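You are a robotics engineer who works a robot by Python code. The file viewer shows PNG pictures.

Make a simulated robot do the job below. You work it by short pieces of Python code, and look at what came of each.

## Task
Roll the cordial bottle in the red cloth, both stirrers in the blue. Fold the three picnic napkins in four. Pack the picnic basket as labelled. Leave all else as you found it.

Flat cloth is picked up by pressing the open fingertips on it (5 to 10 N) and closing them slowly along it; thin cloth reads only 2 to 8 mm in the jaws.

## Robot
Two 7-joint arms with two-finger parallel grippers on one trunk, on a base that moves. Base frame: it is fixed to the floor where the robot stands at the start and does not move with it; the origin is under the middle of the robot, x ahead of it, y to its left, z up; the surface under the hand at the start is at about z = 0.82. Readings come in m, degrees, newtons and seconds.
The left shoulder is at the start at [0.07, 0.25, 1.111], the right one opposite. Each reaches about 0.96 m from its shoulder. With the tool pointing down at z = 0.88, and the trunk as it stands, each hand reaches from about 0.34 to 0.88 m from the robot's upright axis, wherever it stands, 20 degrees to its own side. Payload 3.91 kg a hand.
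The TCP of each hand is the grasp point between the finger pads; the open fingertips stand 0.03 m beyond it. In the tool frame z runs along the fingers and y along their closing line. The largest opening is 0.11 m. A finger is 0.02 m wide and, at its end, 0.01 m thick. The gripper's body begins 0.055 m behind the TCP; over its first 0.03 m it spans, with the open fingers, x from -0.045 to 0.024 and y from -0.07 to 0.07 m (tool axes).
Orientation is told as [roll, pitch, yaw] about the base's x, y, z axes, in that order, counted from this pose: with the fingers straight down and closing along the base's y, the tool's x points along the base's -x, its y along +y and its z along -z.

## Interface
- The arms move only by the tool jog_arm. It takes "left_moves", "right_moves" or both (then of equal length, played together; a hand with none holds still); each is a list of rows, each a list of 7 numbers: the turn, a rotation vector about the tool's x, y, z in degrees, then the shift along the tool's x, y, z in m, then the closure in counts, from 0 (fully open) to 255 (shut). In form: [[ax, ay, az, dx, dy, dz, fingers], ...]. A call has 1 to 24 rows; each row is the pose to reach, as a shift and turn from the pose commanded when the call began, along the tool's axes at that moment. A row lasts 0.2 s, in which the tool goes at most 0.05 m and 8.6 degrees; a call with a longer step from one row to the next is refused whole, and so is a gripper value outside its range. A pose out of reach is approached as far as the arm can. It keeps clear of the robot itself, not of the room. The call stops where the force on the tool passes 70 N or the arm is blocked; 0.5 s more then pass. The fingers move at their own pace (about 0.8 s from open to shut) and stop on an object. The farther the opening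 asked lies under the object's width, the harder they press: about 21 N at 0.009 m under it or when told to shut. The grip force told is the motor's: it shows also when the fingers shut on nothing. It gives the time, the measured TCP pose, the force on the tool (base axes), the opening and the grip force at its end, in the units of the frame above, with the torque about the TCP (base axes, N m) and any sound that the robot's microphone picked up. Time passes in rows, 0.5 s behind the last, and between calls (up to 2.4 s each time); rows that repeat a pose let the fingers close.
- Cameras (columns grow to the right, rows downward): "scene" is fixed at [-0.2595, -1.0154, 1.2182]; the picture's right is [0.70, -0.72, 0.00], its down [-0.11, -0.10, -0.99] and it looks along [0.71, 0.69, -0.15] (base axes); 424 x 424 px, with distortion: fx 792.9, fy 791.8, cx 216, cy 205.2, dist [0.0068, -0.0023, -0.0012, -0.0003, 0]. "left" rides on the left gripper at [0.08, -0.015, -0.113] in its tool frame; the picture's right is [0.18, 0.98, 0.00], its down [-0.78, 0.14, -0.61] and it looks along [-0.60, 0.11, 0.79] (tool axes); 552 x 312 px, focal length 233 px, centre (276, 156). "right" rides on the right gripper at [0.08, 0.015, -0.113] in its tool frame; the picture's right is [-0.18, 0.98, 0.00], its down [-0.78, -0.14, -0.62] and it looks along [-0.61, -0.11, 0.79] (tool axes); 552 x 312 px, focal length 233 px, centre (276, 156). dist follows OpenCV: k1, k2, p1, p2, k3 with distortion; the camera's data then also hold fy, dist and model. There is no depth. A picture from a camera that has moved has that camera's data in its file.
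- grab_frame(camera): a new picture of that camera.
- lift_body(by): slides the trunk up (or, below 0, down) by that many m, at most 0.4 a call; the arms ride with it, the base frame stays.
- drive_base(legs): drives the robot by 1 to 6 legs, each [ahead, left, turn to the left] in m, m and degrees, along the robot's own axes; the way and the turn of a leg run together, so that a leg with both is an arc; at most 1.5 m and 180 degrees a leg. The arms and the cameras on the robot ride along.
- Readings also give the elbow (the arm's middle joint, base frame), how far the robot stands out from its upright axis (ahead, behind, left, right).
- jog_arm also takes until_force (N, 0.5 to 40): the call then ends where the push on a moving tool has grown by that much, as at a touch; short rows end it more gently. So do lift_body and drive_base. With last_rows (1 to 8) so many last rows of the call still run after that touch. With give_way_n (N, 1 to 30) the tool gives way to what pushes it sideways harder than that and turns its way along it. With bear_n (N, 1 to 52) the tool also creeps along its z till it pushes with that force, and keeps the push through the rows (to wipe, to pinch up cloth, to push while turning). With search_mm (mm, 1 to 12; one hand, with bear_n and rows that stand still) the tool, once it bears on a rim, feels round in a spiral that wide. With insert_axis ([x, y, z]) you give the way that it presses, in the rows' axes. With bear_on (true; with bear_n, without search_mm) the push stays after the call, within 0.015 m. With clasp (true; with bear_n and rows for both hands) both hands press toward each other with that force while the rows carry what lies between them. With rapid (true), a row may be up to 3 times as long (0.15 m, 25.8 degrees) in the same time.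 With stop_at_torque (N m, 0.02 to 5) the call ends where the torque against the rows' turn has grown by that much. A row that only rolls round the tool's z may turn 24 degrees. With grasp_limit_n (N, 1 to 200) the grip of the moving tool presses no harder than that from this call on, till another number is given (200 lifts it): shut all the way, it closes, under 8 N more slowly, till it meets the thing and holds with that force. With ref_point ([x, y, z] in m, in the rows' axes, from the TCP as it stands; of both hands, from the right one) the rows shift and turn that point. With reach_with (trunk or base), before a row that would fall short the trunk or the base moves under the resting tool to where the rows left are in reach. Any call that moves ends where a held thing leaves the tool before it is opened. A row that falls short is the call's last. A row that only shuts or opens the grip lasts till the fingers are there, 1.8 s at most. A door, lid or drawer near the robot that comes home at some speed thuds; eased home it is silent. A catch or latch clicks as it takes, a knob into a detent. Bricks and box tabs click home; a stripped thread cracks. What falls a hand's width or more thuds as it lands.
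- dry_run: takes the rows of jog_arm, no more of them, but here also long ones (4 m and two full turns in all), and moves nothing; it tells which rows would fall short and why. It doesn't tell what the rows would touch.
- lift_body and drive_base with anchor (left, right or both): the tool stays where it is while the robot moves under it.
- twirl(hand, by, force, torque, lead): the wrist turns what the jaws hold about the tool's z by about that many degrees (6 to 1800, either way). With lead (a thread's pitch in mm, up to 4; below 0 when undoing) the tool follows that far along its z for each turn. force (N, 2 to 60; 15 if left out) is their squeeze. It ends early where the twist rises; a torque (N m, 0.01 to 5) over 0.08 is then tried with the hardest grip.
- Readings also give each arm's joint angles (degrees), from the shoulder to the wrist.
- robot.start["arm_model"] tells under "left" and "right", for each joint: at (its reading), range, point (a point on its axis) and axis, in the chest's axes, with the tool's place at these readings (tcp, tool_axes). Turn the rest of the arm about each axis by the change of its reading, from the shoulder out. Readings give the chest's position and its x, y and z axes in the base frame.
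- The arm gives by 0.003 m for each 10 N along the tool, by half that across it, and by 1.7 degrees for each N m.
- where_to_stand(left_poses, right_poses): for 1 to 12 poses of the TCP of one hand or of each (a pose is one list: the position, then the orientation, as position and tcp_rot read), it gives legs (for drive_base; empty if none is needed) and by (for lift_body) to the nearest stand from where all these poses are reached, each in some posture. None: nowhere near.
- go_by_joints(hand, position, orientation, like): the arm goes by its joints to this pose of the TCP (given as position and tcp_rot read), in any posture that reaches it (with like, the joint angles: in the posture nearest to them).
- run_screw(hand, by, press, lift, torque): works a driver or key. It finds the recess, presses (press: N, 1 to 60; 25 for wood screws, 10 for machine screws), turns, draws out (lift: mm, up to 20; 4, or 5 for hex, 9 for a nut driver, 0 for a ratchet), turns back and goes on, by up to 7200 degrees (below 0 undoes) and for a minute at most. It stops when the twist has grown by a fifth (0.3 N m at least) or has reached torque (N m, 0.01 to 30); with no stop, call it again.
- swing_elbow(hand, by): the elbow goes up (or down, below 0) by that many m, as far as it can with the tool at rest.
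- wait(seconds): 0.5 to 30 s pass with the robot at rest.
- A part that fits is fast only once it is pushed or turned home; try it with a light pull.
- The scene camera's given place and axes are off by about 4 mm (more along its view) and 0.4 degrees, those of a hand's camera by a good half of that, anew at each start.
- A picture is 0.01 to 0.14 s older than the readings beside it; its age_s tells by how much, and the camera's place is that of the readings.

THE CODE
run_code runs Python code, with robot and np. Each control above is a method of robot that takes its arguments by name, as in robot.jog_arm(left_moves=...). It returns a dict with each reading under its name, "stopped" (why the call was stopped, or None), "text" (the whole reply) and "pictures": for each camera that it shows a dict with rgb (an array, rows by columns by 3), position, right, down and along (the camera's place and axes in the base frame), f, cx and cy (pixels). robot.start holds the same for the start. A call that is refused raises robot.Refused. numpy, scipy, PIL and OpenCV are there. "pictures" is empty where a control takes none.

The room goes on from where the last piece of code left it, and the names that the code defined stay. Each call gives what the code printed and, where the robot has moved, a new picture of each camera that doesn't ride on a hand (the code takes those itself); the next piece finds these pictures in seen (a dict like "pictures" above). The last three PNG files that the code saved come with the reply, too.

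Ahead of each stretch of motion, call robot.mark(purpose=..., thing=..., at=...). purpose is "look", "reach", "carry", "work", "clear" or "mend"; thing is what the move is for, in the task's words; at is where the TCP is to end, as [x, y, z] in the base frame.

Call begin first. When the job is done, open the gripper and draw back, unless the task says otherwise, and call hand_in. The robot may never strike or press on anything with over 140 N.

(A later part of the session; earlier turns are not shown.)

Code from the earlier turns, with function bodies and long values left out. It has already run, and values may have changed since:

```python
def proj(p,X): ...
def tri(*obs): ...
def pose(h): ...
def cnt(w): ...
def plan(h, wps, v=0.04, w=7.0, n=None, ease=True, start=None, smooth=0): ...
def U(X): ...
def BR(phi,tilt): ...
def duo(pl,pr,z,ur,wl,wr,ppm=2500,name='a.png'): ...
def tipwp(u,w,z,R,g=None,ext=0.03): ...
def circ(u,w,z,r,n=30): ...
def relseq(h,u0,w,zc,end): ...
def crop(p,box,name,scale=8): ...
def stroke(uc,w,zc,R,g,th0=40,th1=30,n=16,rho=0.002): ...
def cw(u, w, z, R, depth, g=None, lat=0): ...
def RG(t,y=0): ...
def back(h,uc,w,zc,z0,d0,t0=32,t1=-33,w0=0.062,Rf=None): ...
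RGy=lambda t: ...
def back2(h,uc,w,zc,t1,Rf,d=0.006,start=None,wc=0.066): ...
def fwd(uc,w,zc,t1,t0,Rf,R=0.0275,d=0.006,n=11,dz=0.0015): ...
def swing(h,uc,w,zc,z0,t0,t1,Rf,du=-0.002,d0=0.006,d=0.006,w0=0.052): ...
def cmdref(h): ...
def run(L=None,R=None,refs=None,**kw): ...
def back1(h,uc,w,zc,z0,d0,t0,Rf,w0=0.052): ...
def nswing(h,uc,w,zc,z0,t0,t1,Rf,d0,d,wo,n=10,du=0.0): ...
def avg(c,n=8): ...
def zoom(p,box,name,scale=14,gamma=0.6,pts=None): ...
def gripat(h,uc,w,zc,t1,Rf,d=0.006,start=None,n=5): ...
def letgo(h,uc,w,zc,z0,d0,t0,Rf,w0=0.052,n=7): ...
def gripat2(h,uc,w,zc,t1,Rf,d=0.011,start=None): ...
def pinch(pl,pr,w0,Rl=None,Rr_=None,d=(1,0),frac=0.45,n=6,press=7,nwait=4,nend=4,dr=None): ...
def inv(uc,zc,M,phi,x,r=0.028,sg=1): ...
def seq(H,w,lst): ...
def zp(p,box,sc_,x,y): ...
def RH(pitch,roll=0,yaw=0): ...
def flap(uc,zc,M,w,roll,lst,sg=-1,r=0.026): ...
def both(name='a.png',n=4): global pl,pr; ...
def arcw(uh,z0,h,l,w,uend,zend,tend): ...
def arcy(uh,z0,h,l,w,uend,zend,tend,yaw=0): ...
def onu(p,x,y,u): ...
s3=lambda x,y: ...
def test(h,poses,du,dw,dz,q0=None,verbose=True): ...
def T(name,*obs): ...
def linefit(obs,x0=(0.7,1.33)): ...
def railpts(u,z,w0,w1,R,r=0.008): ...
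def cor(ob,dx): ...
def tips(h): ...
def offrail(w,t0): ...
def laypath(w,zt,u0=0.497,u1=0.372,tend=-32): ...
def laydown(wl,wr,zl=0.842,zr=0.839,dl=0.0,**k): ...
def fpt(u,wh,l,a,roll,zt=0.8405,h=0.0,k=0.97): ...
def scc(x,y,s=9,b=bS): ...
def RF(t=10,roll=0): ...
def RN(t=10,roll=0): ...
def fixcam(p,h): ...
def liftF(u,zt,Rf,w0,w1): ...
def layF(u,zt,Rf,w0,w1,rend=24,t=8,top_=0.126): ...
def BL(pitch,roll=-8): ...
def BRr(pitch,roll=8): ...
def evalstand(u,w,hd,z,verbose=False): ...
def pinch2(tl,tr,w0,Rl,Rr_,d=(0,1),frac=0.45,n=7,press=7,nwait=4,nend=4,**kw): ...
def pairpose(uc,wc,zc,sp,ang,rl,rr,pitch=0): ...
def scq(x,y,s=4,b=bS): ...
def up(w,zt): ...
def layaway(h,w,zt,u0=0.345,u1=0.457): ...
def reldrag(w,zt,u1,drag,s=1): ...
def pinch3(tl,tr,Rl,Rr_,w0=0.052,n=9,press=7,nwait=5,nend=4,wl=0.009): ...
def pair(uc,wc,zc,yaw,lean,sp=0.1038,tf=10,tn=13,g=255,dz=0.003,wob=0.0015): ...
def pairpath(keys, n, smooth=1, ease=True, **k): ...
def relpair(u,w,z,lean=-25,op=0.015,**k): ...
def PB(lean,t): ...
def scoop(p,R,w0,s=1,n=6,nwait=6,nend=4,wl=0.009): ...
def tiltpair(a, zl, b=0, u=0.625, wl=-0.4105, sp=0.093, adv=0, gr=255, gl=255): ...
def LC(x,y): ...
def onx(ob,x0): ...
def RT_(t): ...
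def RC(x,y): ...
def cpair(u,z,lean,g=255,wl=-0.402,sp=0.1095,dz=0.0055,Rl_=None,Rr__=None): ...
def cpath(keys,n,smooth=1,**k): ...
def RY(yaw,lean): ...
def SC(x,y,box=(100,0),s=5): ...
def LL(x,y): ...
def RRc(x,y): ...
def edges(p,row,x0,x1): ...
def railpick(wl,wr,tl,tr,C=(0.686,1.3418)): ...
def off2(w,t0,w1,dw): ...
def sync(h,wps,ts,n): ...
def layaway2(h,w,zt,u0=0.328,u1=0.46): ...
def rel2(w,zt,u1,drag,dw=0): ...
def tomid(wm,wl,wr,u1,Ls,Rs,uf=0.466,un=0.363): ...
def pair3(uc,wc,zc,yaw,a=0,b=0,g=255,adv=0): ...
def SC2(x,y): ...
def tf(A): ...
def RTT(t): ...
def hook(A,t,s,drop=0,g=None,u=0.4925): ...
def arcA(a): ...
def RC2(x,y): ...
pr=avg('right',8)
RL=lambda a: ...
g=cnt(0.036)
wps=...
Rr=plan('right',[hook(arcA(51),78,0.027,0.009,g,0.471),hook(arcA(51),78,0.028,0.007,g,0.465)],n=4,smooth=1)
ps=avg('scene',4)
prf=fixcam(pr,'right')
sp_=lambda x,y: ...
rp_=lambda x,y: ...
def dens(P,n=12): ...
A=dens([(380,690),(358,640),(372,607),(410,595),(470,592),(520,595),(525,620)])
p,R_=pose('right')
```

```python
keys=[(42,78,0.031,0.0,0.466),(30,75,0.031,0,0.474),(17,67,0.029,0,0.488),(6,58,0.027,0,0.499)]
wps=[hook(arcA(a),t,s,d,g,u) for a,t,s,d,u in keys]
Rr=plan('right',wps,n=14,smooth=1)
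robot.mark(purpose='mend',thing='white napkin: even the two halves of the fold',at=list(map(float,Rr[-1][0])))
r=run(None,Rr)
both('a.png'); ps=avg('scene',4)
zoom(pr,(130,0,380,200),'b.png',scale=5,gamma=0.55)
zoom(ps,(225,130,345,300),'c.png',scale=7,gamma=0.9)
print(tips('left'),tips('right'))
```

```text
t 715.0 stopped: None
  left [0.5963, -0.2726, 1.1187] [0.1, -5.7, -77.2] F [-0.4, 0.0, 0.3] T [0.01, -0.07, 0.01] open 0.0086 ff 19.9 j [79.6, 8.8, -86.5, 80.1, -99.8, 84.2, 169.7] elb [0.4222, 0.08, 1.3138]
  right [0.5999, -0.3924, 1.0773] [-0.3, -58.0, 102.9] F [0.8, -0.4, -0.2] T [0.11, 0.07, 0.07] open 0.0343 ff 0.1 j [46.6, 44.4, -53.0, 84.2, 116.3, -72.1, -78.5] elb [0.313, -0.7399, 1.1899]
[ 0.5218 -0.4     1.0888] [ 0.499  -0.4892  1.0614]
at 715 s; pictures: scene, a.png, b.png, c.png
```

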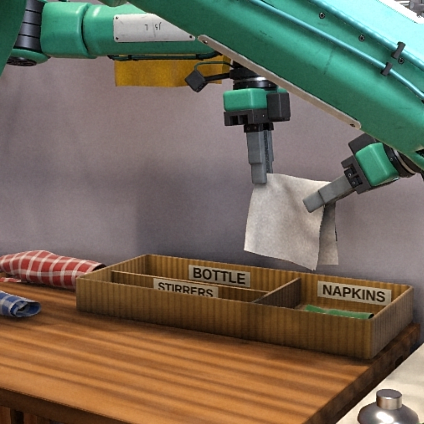

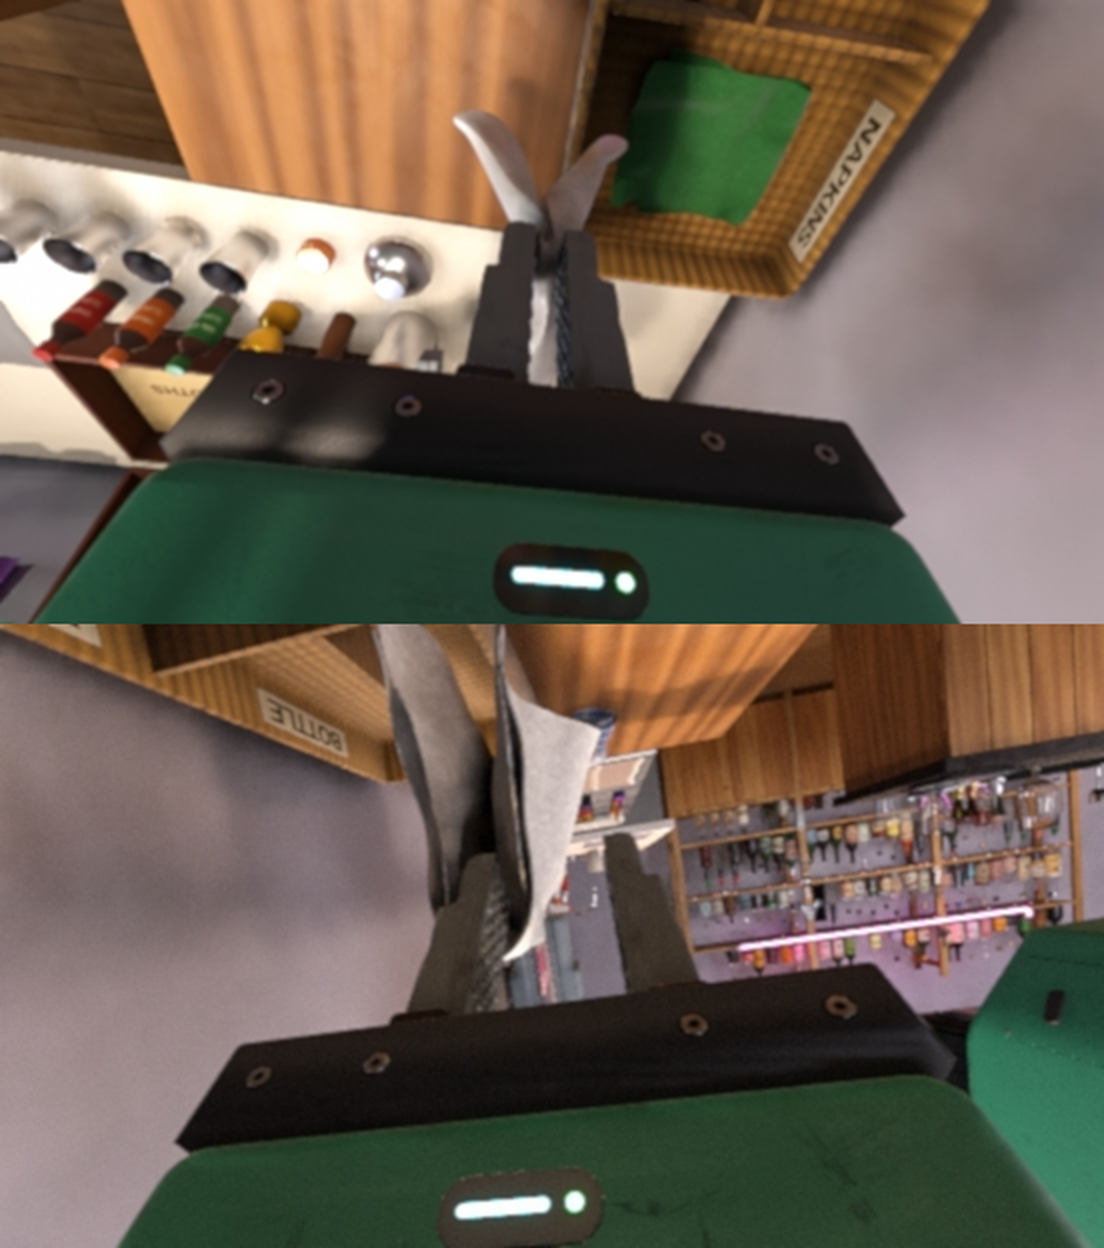

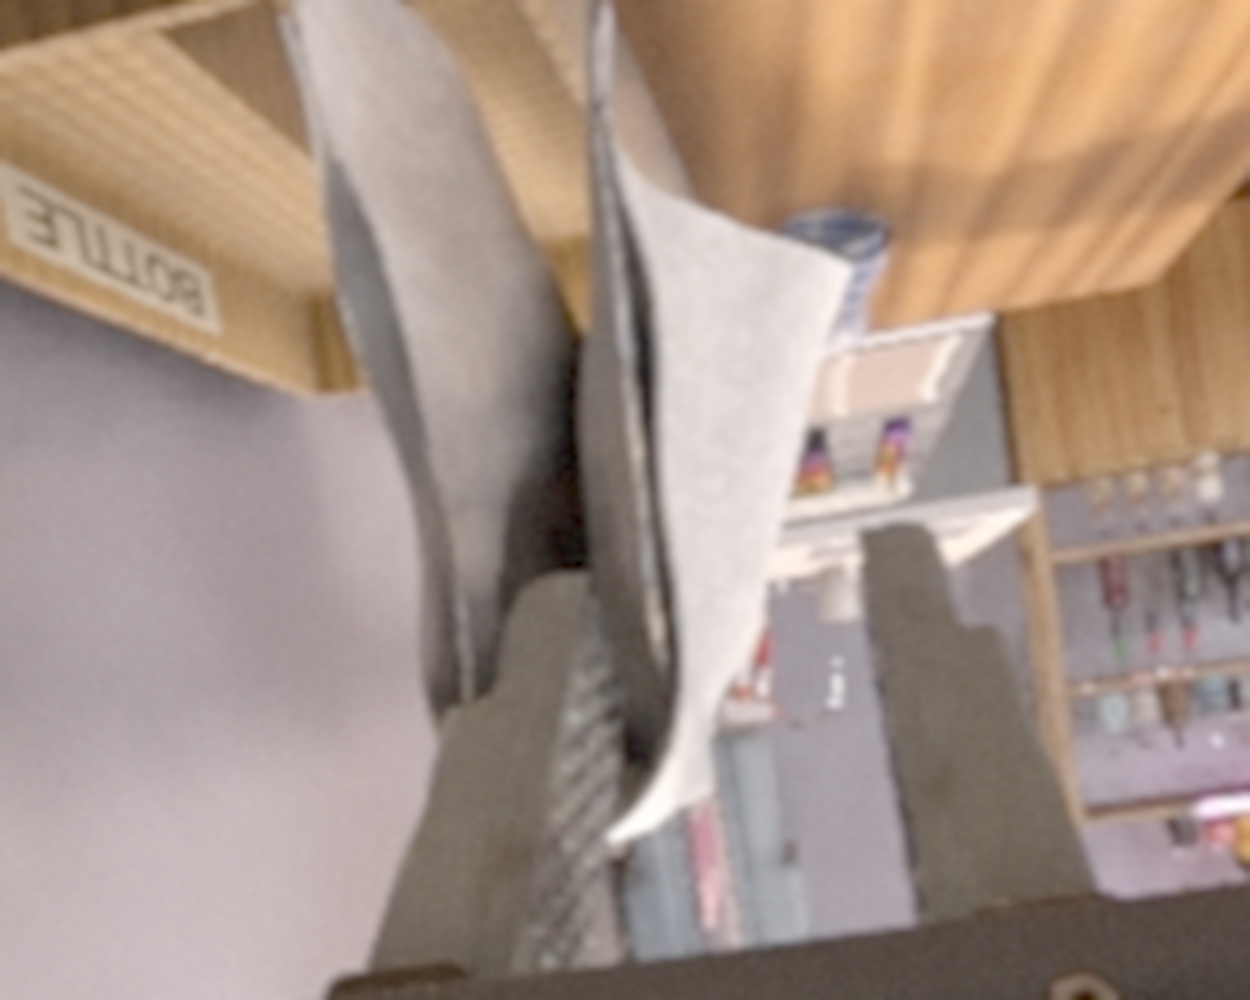

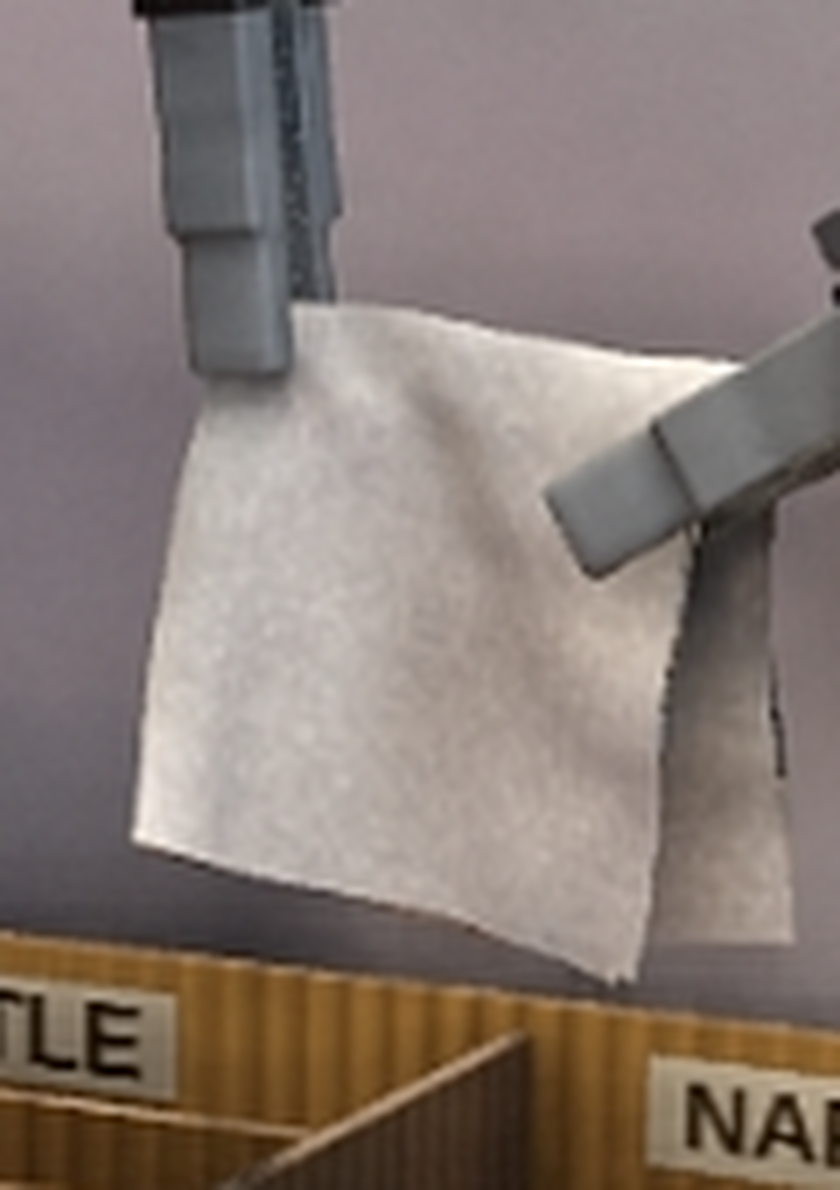

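```python
wps=[hook(arcA(16),66,0.029,0,g,0.499),hook(arcA(28),73,0.030,0,g,0.497),hook(arcA(40),77,0.030,0.0,g,0.495),hook(arcA(51),78,0.028,0.003,g,0.493)]
Rr=plan('right',wps,n=11,smooth=1)
robot.mark(purpose='mend',thing='white napkin: even the two halves of the fold',at=list(map(float,Rr[-1][0])))
r=run(None,Rr)
both('a.png'); ps=avg('scene',4)
zoom(pr,(130,0,380,200),'b.png',scale=5,gamma=0.55)
zoom(ps,(225,150,345,300),'c.png',scale=7,gamma=0.9)
print(tips('left'),tips('right'))
```

```text
t 717.9 stopped: None
  left [0.5963, -0.2726, 1.1187] [0.1, -5.7, -77.2] F [-0.4, 0.3, 0.2] T [-0.02, -0.08, 0.01] open 0.0086 ff 19.7 j [79.6, 8.8, -86.5, 80.1, -99.7, 84.3, 169.7] elb [0.4232, 0.08, 1.3142]
  right [0.585, -0.3523, 1.0009] [-0.3, -78.1, 103.3] F [1.1, -0.3, 0.0] T [0.08, 0.04, 0.12] open 0.0343 ff 0.0 j [36.0, 34.6, -48.1, 71.0, 129.2, -73.7, -97.1] elb [0.294, -0.688, 1.1188]
[ 0.5218 -0.4     1.0888] [ 0.4931 -0.4429  0.9947]
at 718 s; pictures: scene, a.png, b.png, c.png
```

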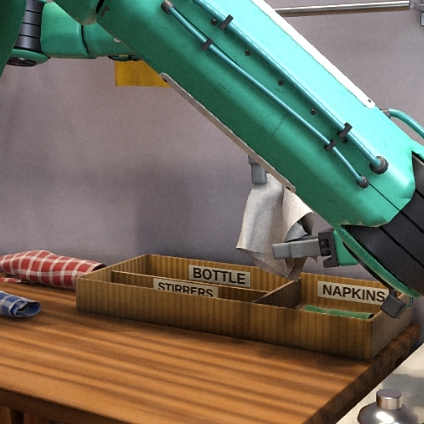

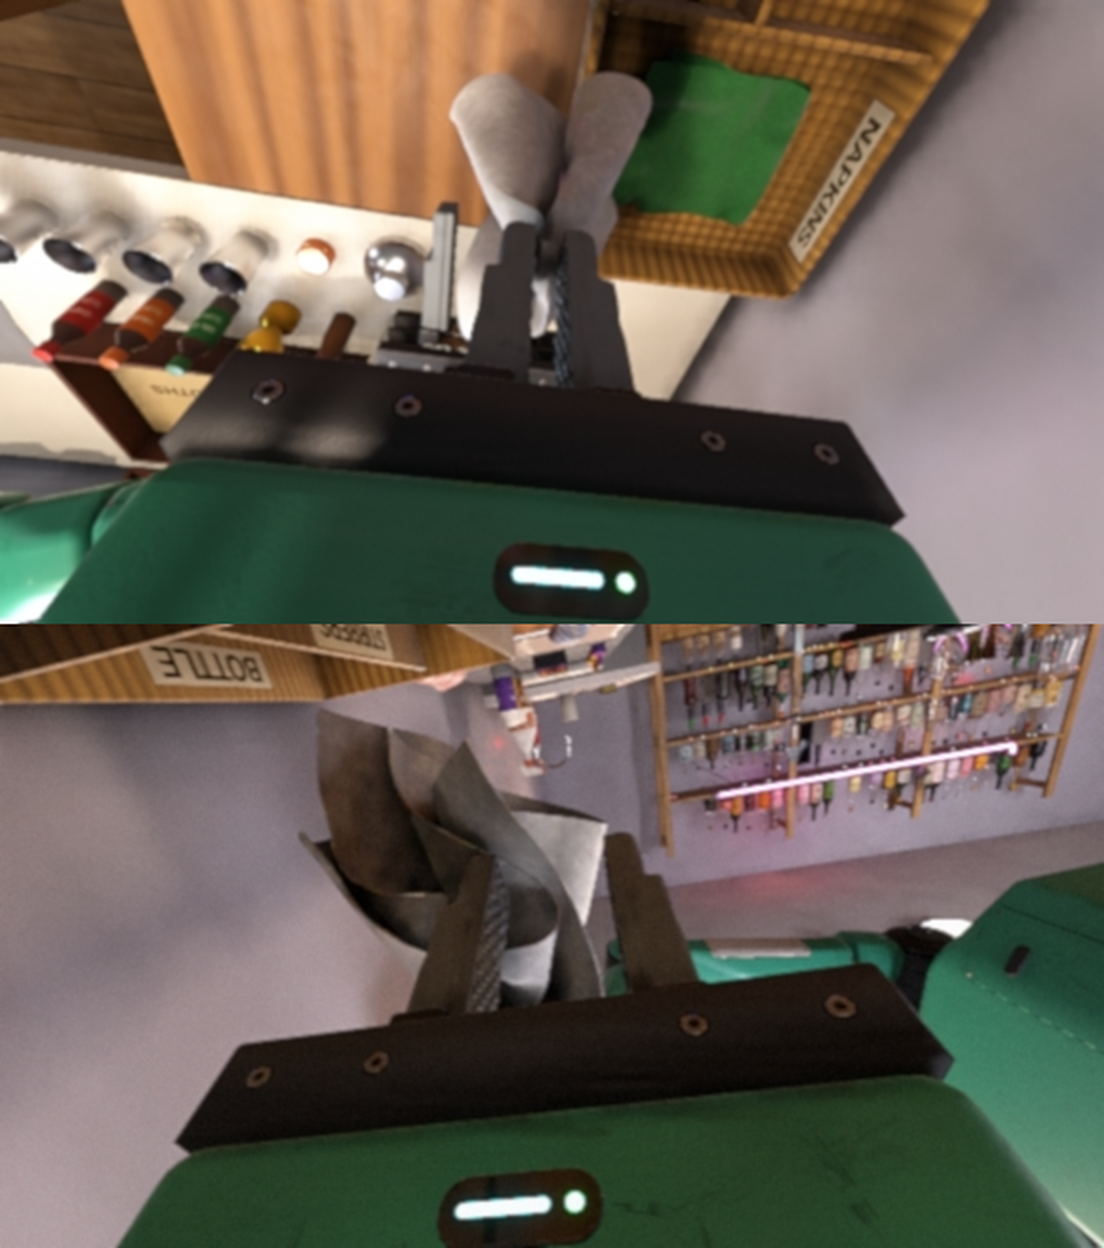

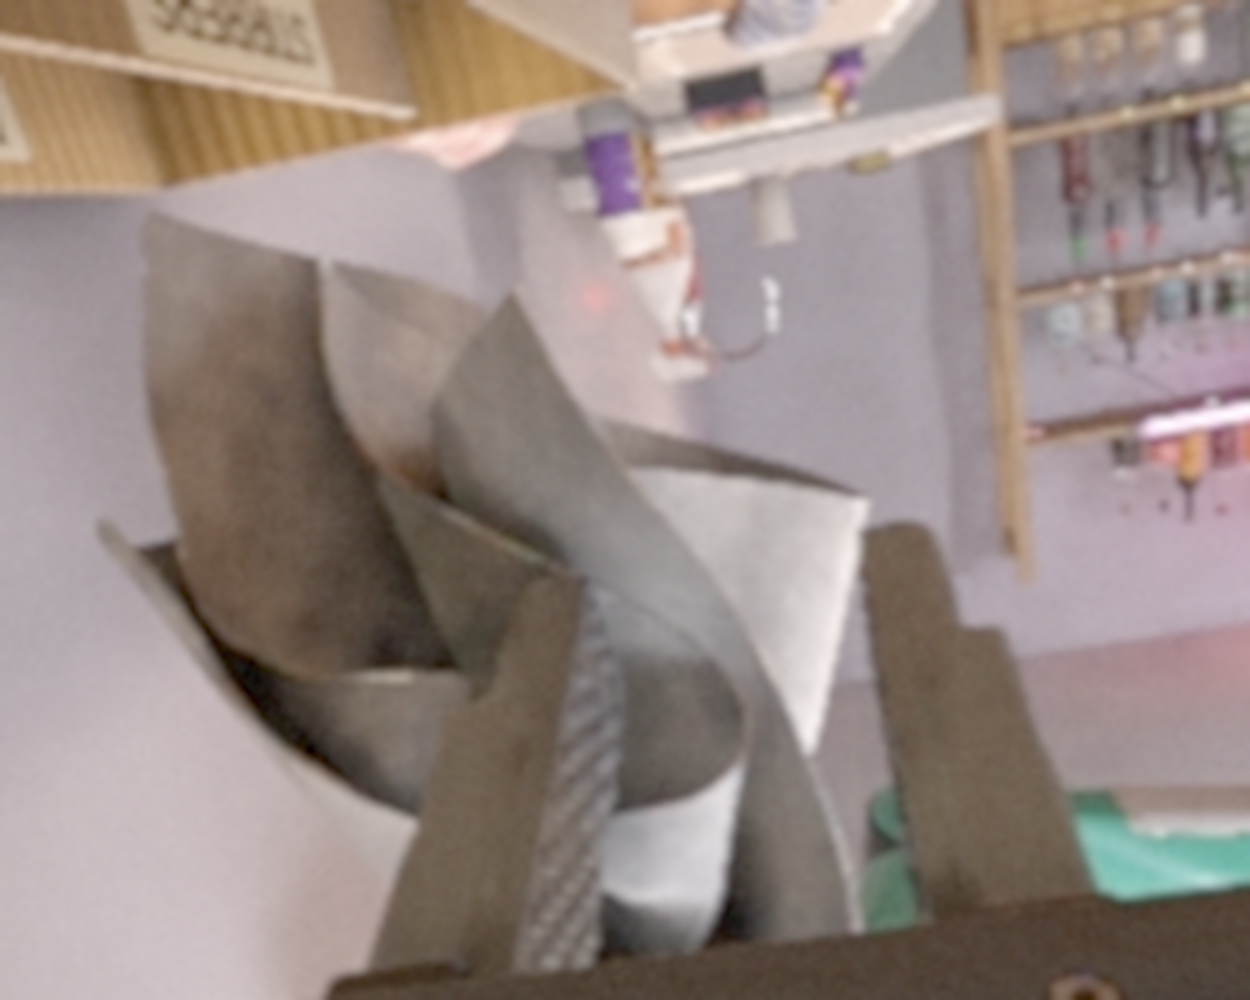

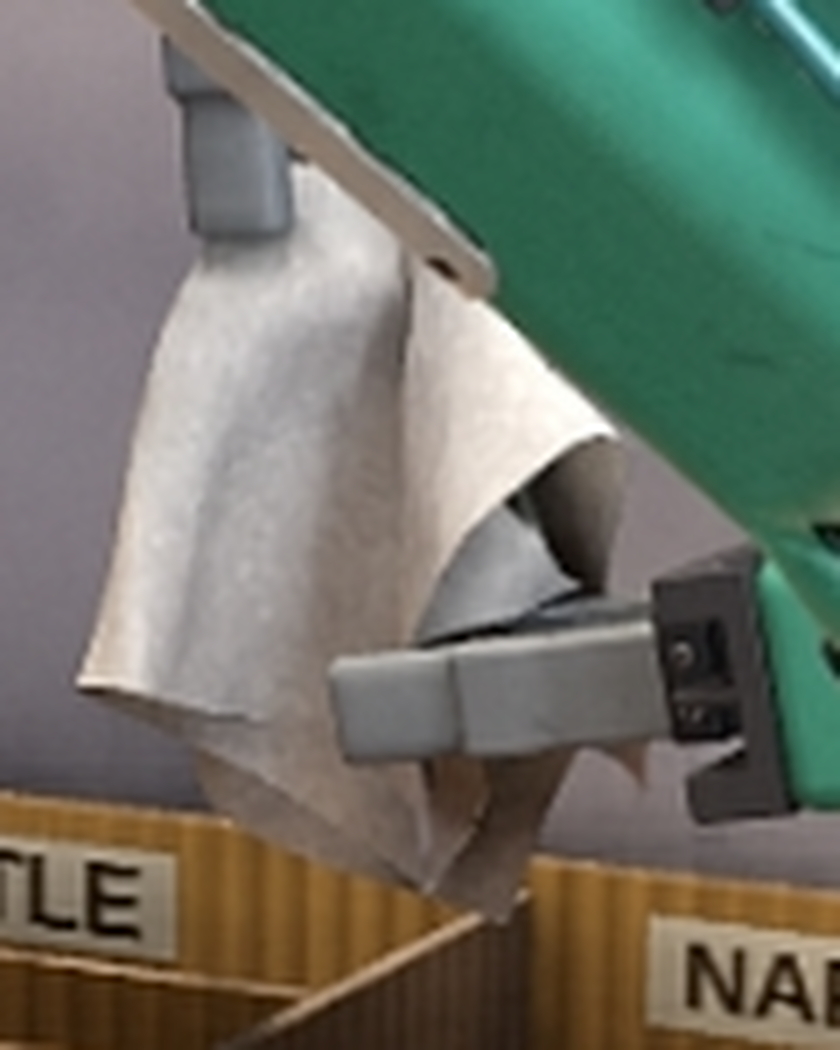

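```python
Rr=[]
for op in[0.030,0.023,0.016,0.010,0,0]:
    Rr.append(hook(arcA(51),78,0.030,0.003,cnt(op),0.493+(0.0343-max(op,0.003))/2*0.8))
Rr+=plan('right',[hook(arcA(38),73,0.030,0.0,255,0.509)],n=5,start=Rr[-1])
robot.mark(purpose='mend',thing='white napkin: even the two halves of the fold',at=list(map(float,Rr[-1][0])))
r=run(None,Rr)
both('a.png'); ps=avg('scene',4)
zoom(pr,(130,0,380,200),'b.png',scale=5,gamma=0.55)
zoom(ps,(225,150,345,300),'c.png',scale=7,gamma=0.9)
print(tips('left'),tips('right'))
```

```text
t 720.9 stopped: None
  left [0.5964, -0.2724, 1.1186] [0.1, -5.7, -77.2] F [-0.1, 0.3, 0.1] T [-0.02, -0.02, 0.01] open 0.0086 ff 20.0 j [79.6, 8.8, -86.5, 80.1, -99.7, 84.3, 169.7] elb [0.4232, 0.08, 1.3142]
  right [0.6033, -0.3636, 1.0205] [-1.3, -73.4, 104.1] F [0.9, -0.2, 0.2] T [0.04, 0.04, 0.11] open 0.0023 ff 3.0 j [39.3, 36.0, -48.6, 71.8, 126.0, -73.9, -93.3] elb [0.3069, -0.6951, 1.136]
[ 0.522  -0.3998  1.0887] [ 0.5086 -0.4586  1.0119]
at 721 s; pictures: scene, a.png, b.png, c.png
```

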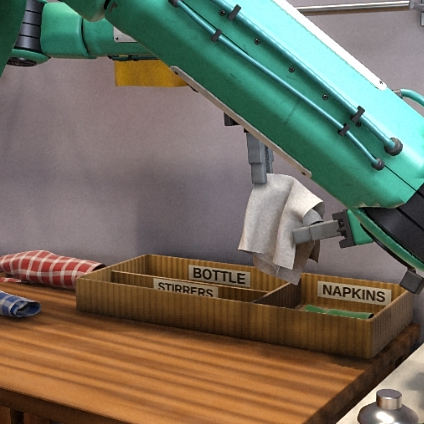

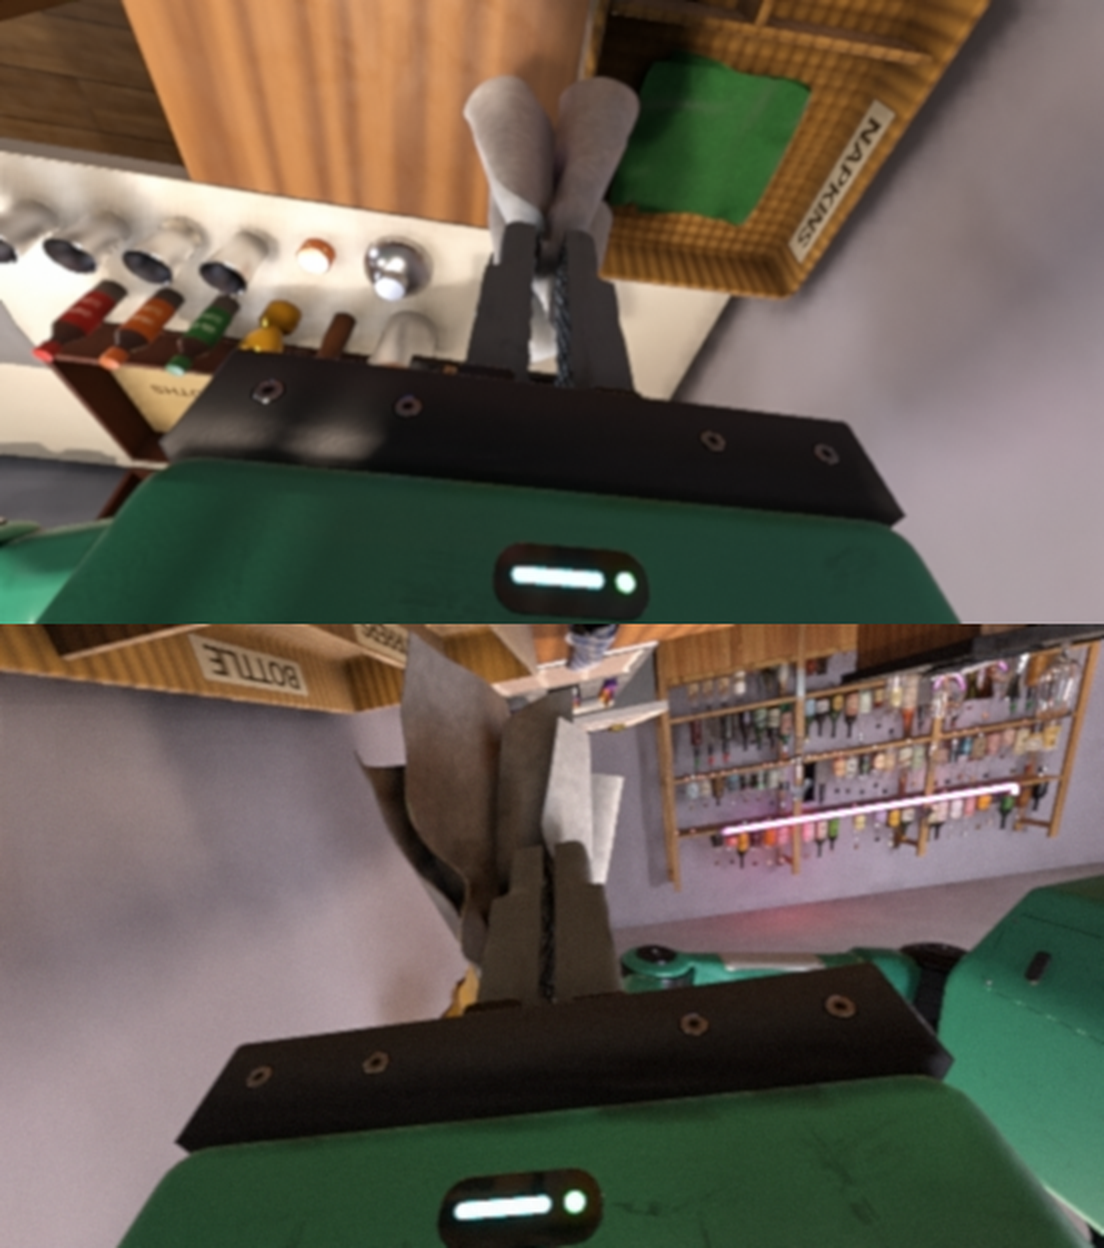

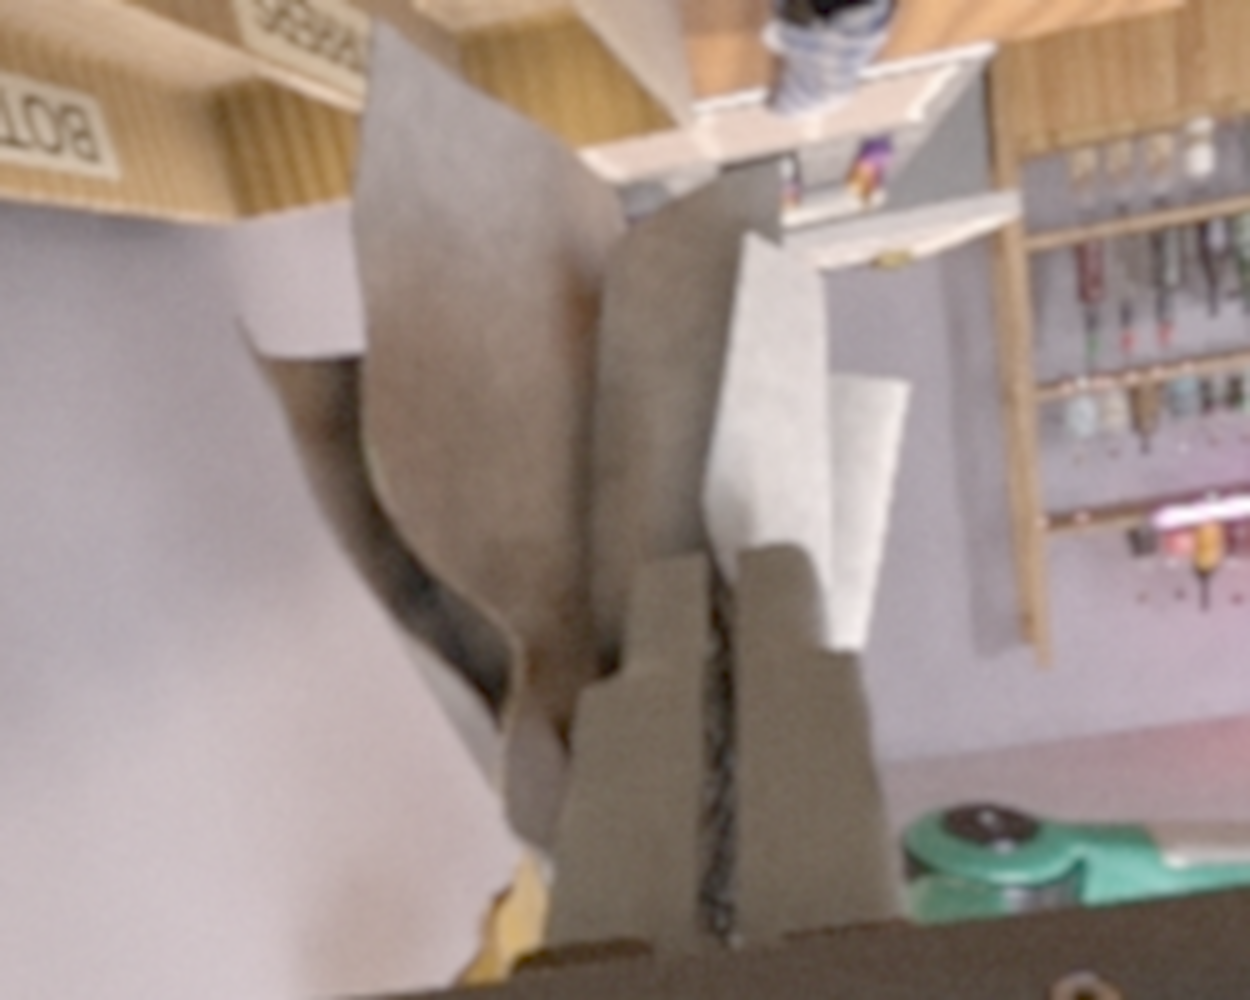

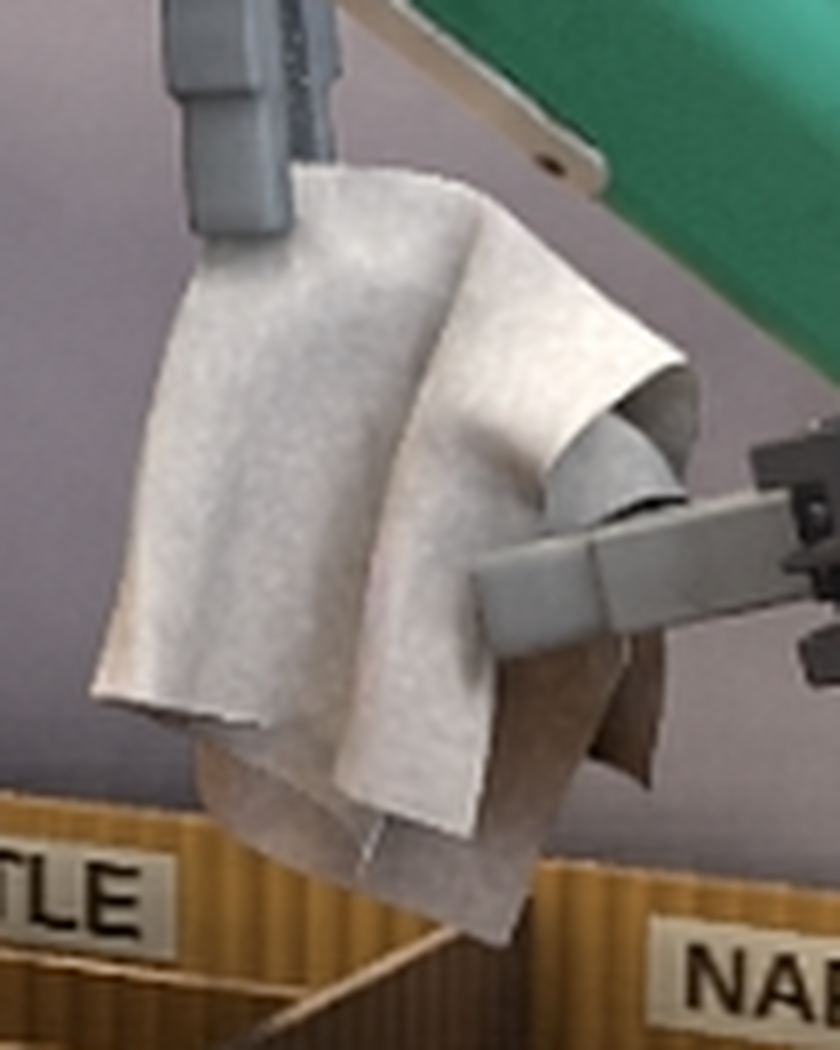

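```python
Rr=[hook(arcA(a),t,0.030,0,cnt(op),0.509-(op-0.003)/2) for a,t,op in[(38,73,0.011),(37,73,0.019),(35,72.5,0.027),(32,71.5,0.034),(29,70.5,0.034),(27.5,70,0.034),(27,70,0.034)]]
robot.mark(purpose='mend',thing='white napkin: even the two halves of the fold',at=list(map(float,Rr[-1][0])))
r=run(None,Rr)
both('a.png'); ps=avg('scene',4)
zoom(pr,(130,0,380,200),'b.png',scale=5,gamma=0.55)
zoom(ps,(225,150,345,300),'c.png',scale=7,gamma=0.9)
print(tips('left'),tips('right'))
```

```text
t 723.1 stopped: None
  left [0.5963, -0.2726, 1.1187] [0.1, -5.7, -77.2] F [-0.2, 0.1, 0.0] T [0.0, -0.04, 0.01] open 0.0086 ff 19.9 j [79.6, 8.8, -86.5, 80.1, -99.7, 84.2, 169.7] elb [0.4232, 0.08, 1.3142]
  right [0.5904, -0.3786, 1.0385] [-0.7, -70.5, 103.4] F [1.0, -0.3, 0.0] T [0.08, 0.06, 0.1] open 0.0337 ff 0.0 j [39.5, 40.3, -49.5, 77.9, 125.3, -72.1, -89.7] elb [0.298, -0.7201, 1.1501]
[ 0.5218 -0.4     1.0888] [ 0.4927 -0.4709  1.0285]
at 723 s; pictures: scene, a.png, b.png, c.png
```

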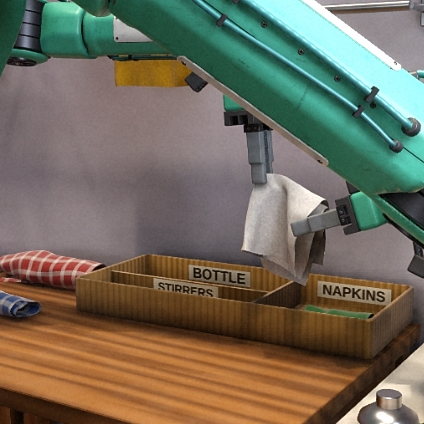

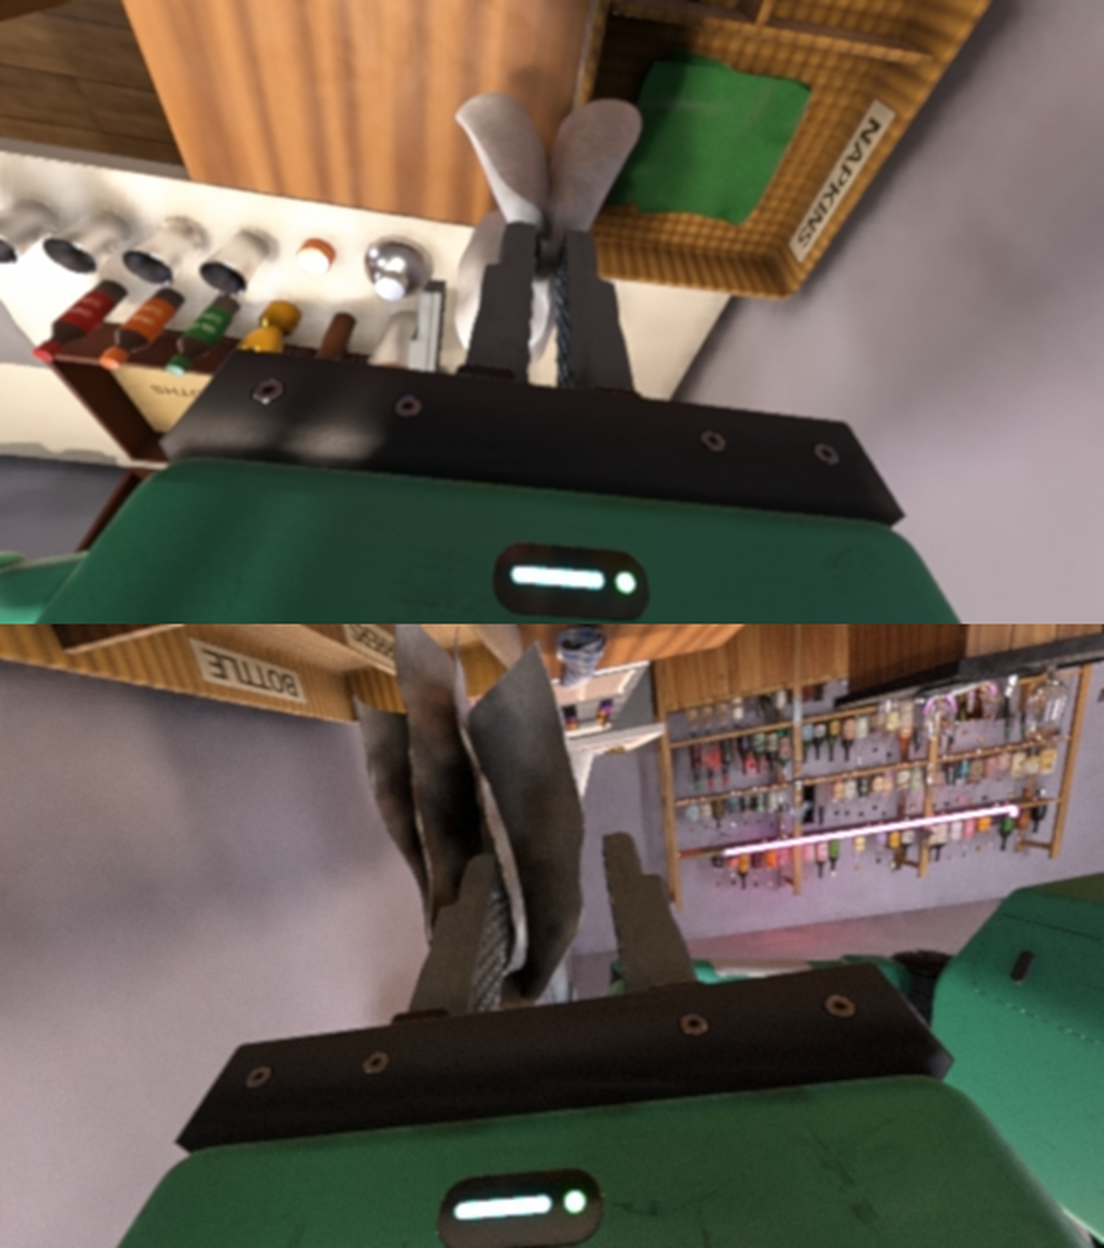

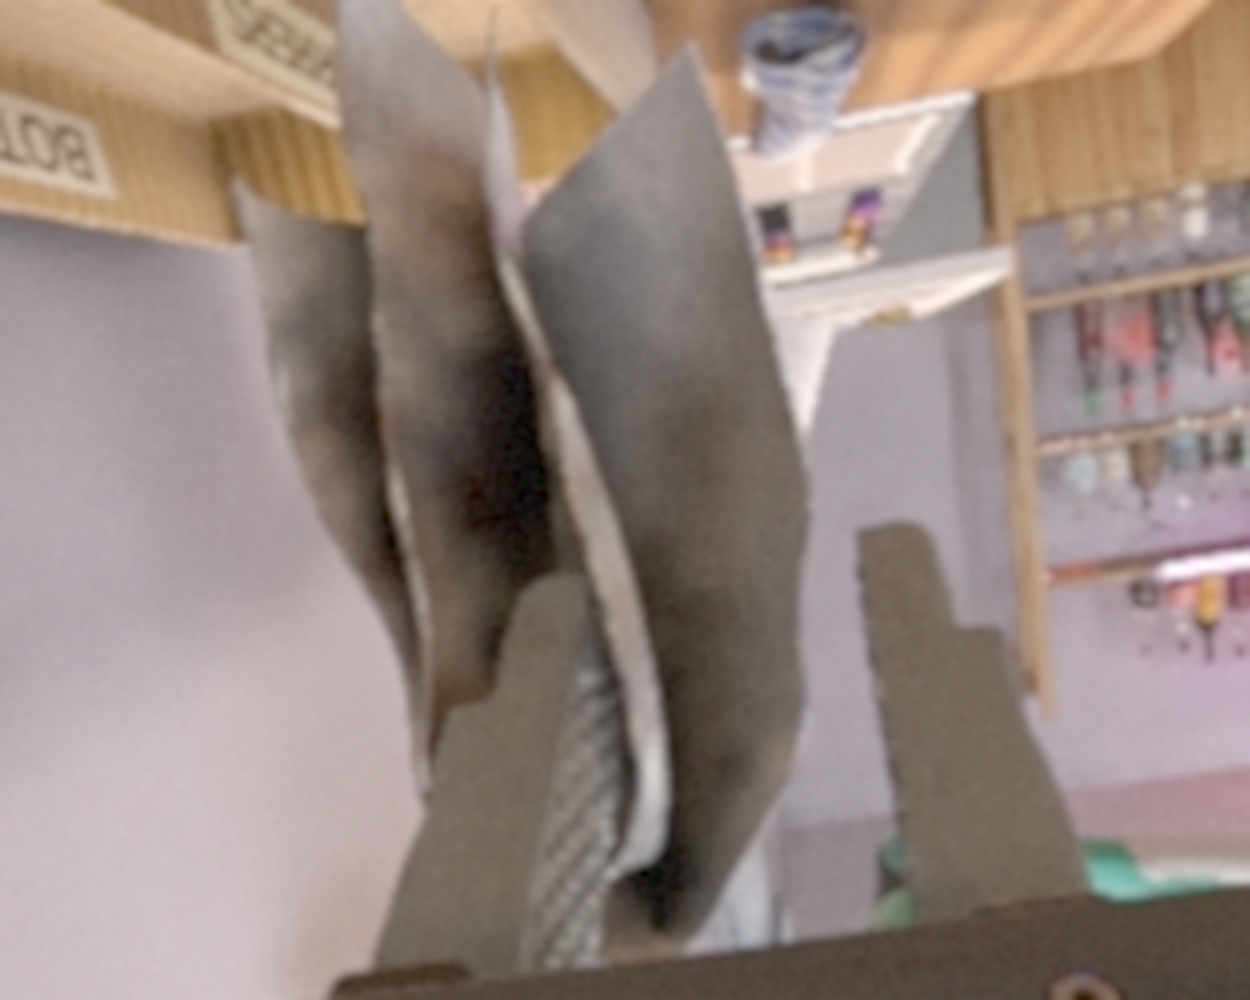

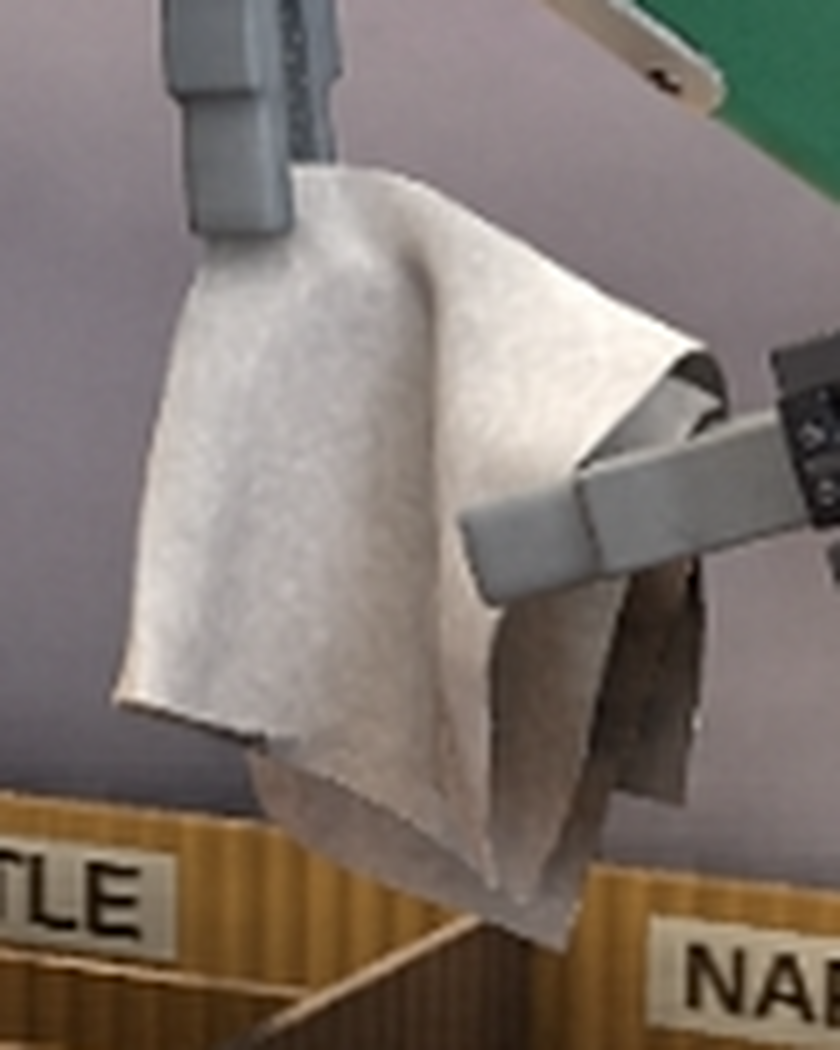

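```python
Rr=[hook(arcA(27),70,0.031,0,cnt(op),0.4927+(0.0337-max(op,0.003))/2) for op in[0.029,0.022,0.016,0.010,0,0]]
Rr+=plan('right',[hook(arcA(15),58,0.031,0.0,255,0.512),hook(arcA(3),46,0.031,0.0,255,0.5155)],n=8,start=Rr[-1],smooth=1)
robot.mark(purpose='mend',thing='white napkin: even the two halves of the fold',at=list(map(float,Rr[-1][0])))
r=run(None,Rr)
both('a.png'); ps=avg('scene',4)
zoom(pr,(130,0,380,200),'b.png',scale=5,gamma=0.55)
zoom(ps,(225,130,345,300),'c.png',scale=7,gamma=0.9)
print(tips('left'),tips('right'))
```

```text
t 726.7 stopped: None
  left [0.5964, -0.2727, 1.1186] [0.1, -5.7, -77.2] F [-0.3, -0.1, 0.3] T [0.03, -0.05, 0.0] open 0.0086 ff 20.0 j [79.5, 8.8, -86.6, 80.1, -99.8, 84.2, 169.7] elb [0.4221, 0.0799, 1.315]
  right [0.6164, -0.3863, 1.0819] [-0.2, -45.9, 102.9] F [0.5, -0.1, 0.0] T [0.04, 0.06, 0.04] open 0.0023 ff 7.6 j [53.8, 43.4, -58.9, 84.9, 106.7, -73.1, -70.7] elb [0.3378, -0.7319, 1.2149]
[ 0.5219 -0.4001  1.0887] [ 0.5164 -0.4908  1.061 ]
at 727 s; pictures: scene, a.png, b.png, c.png
```

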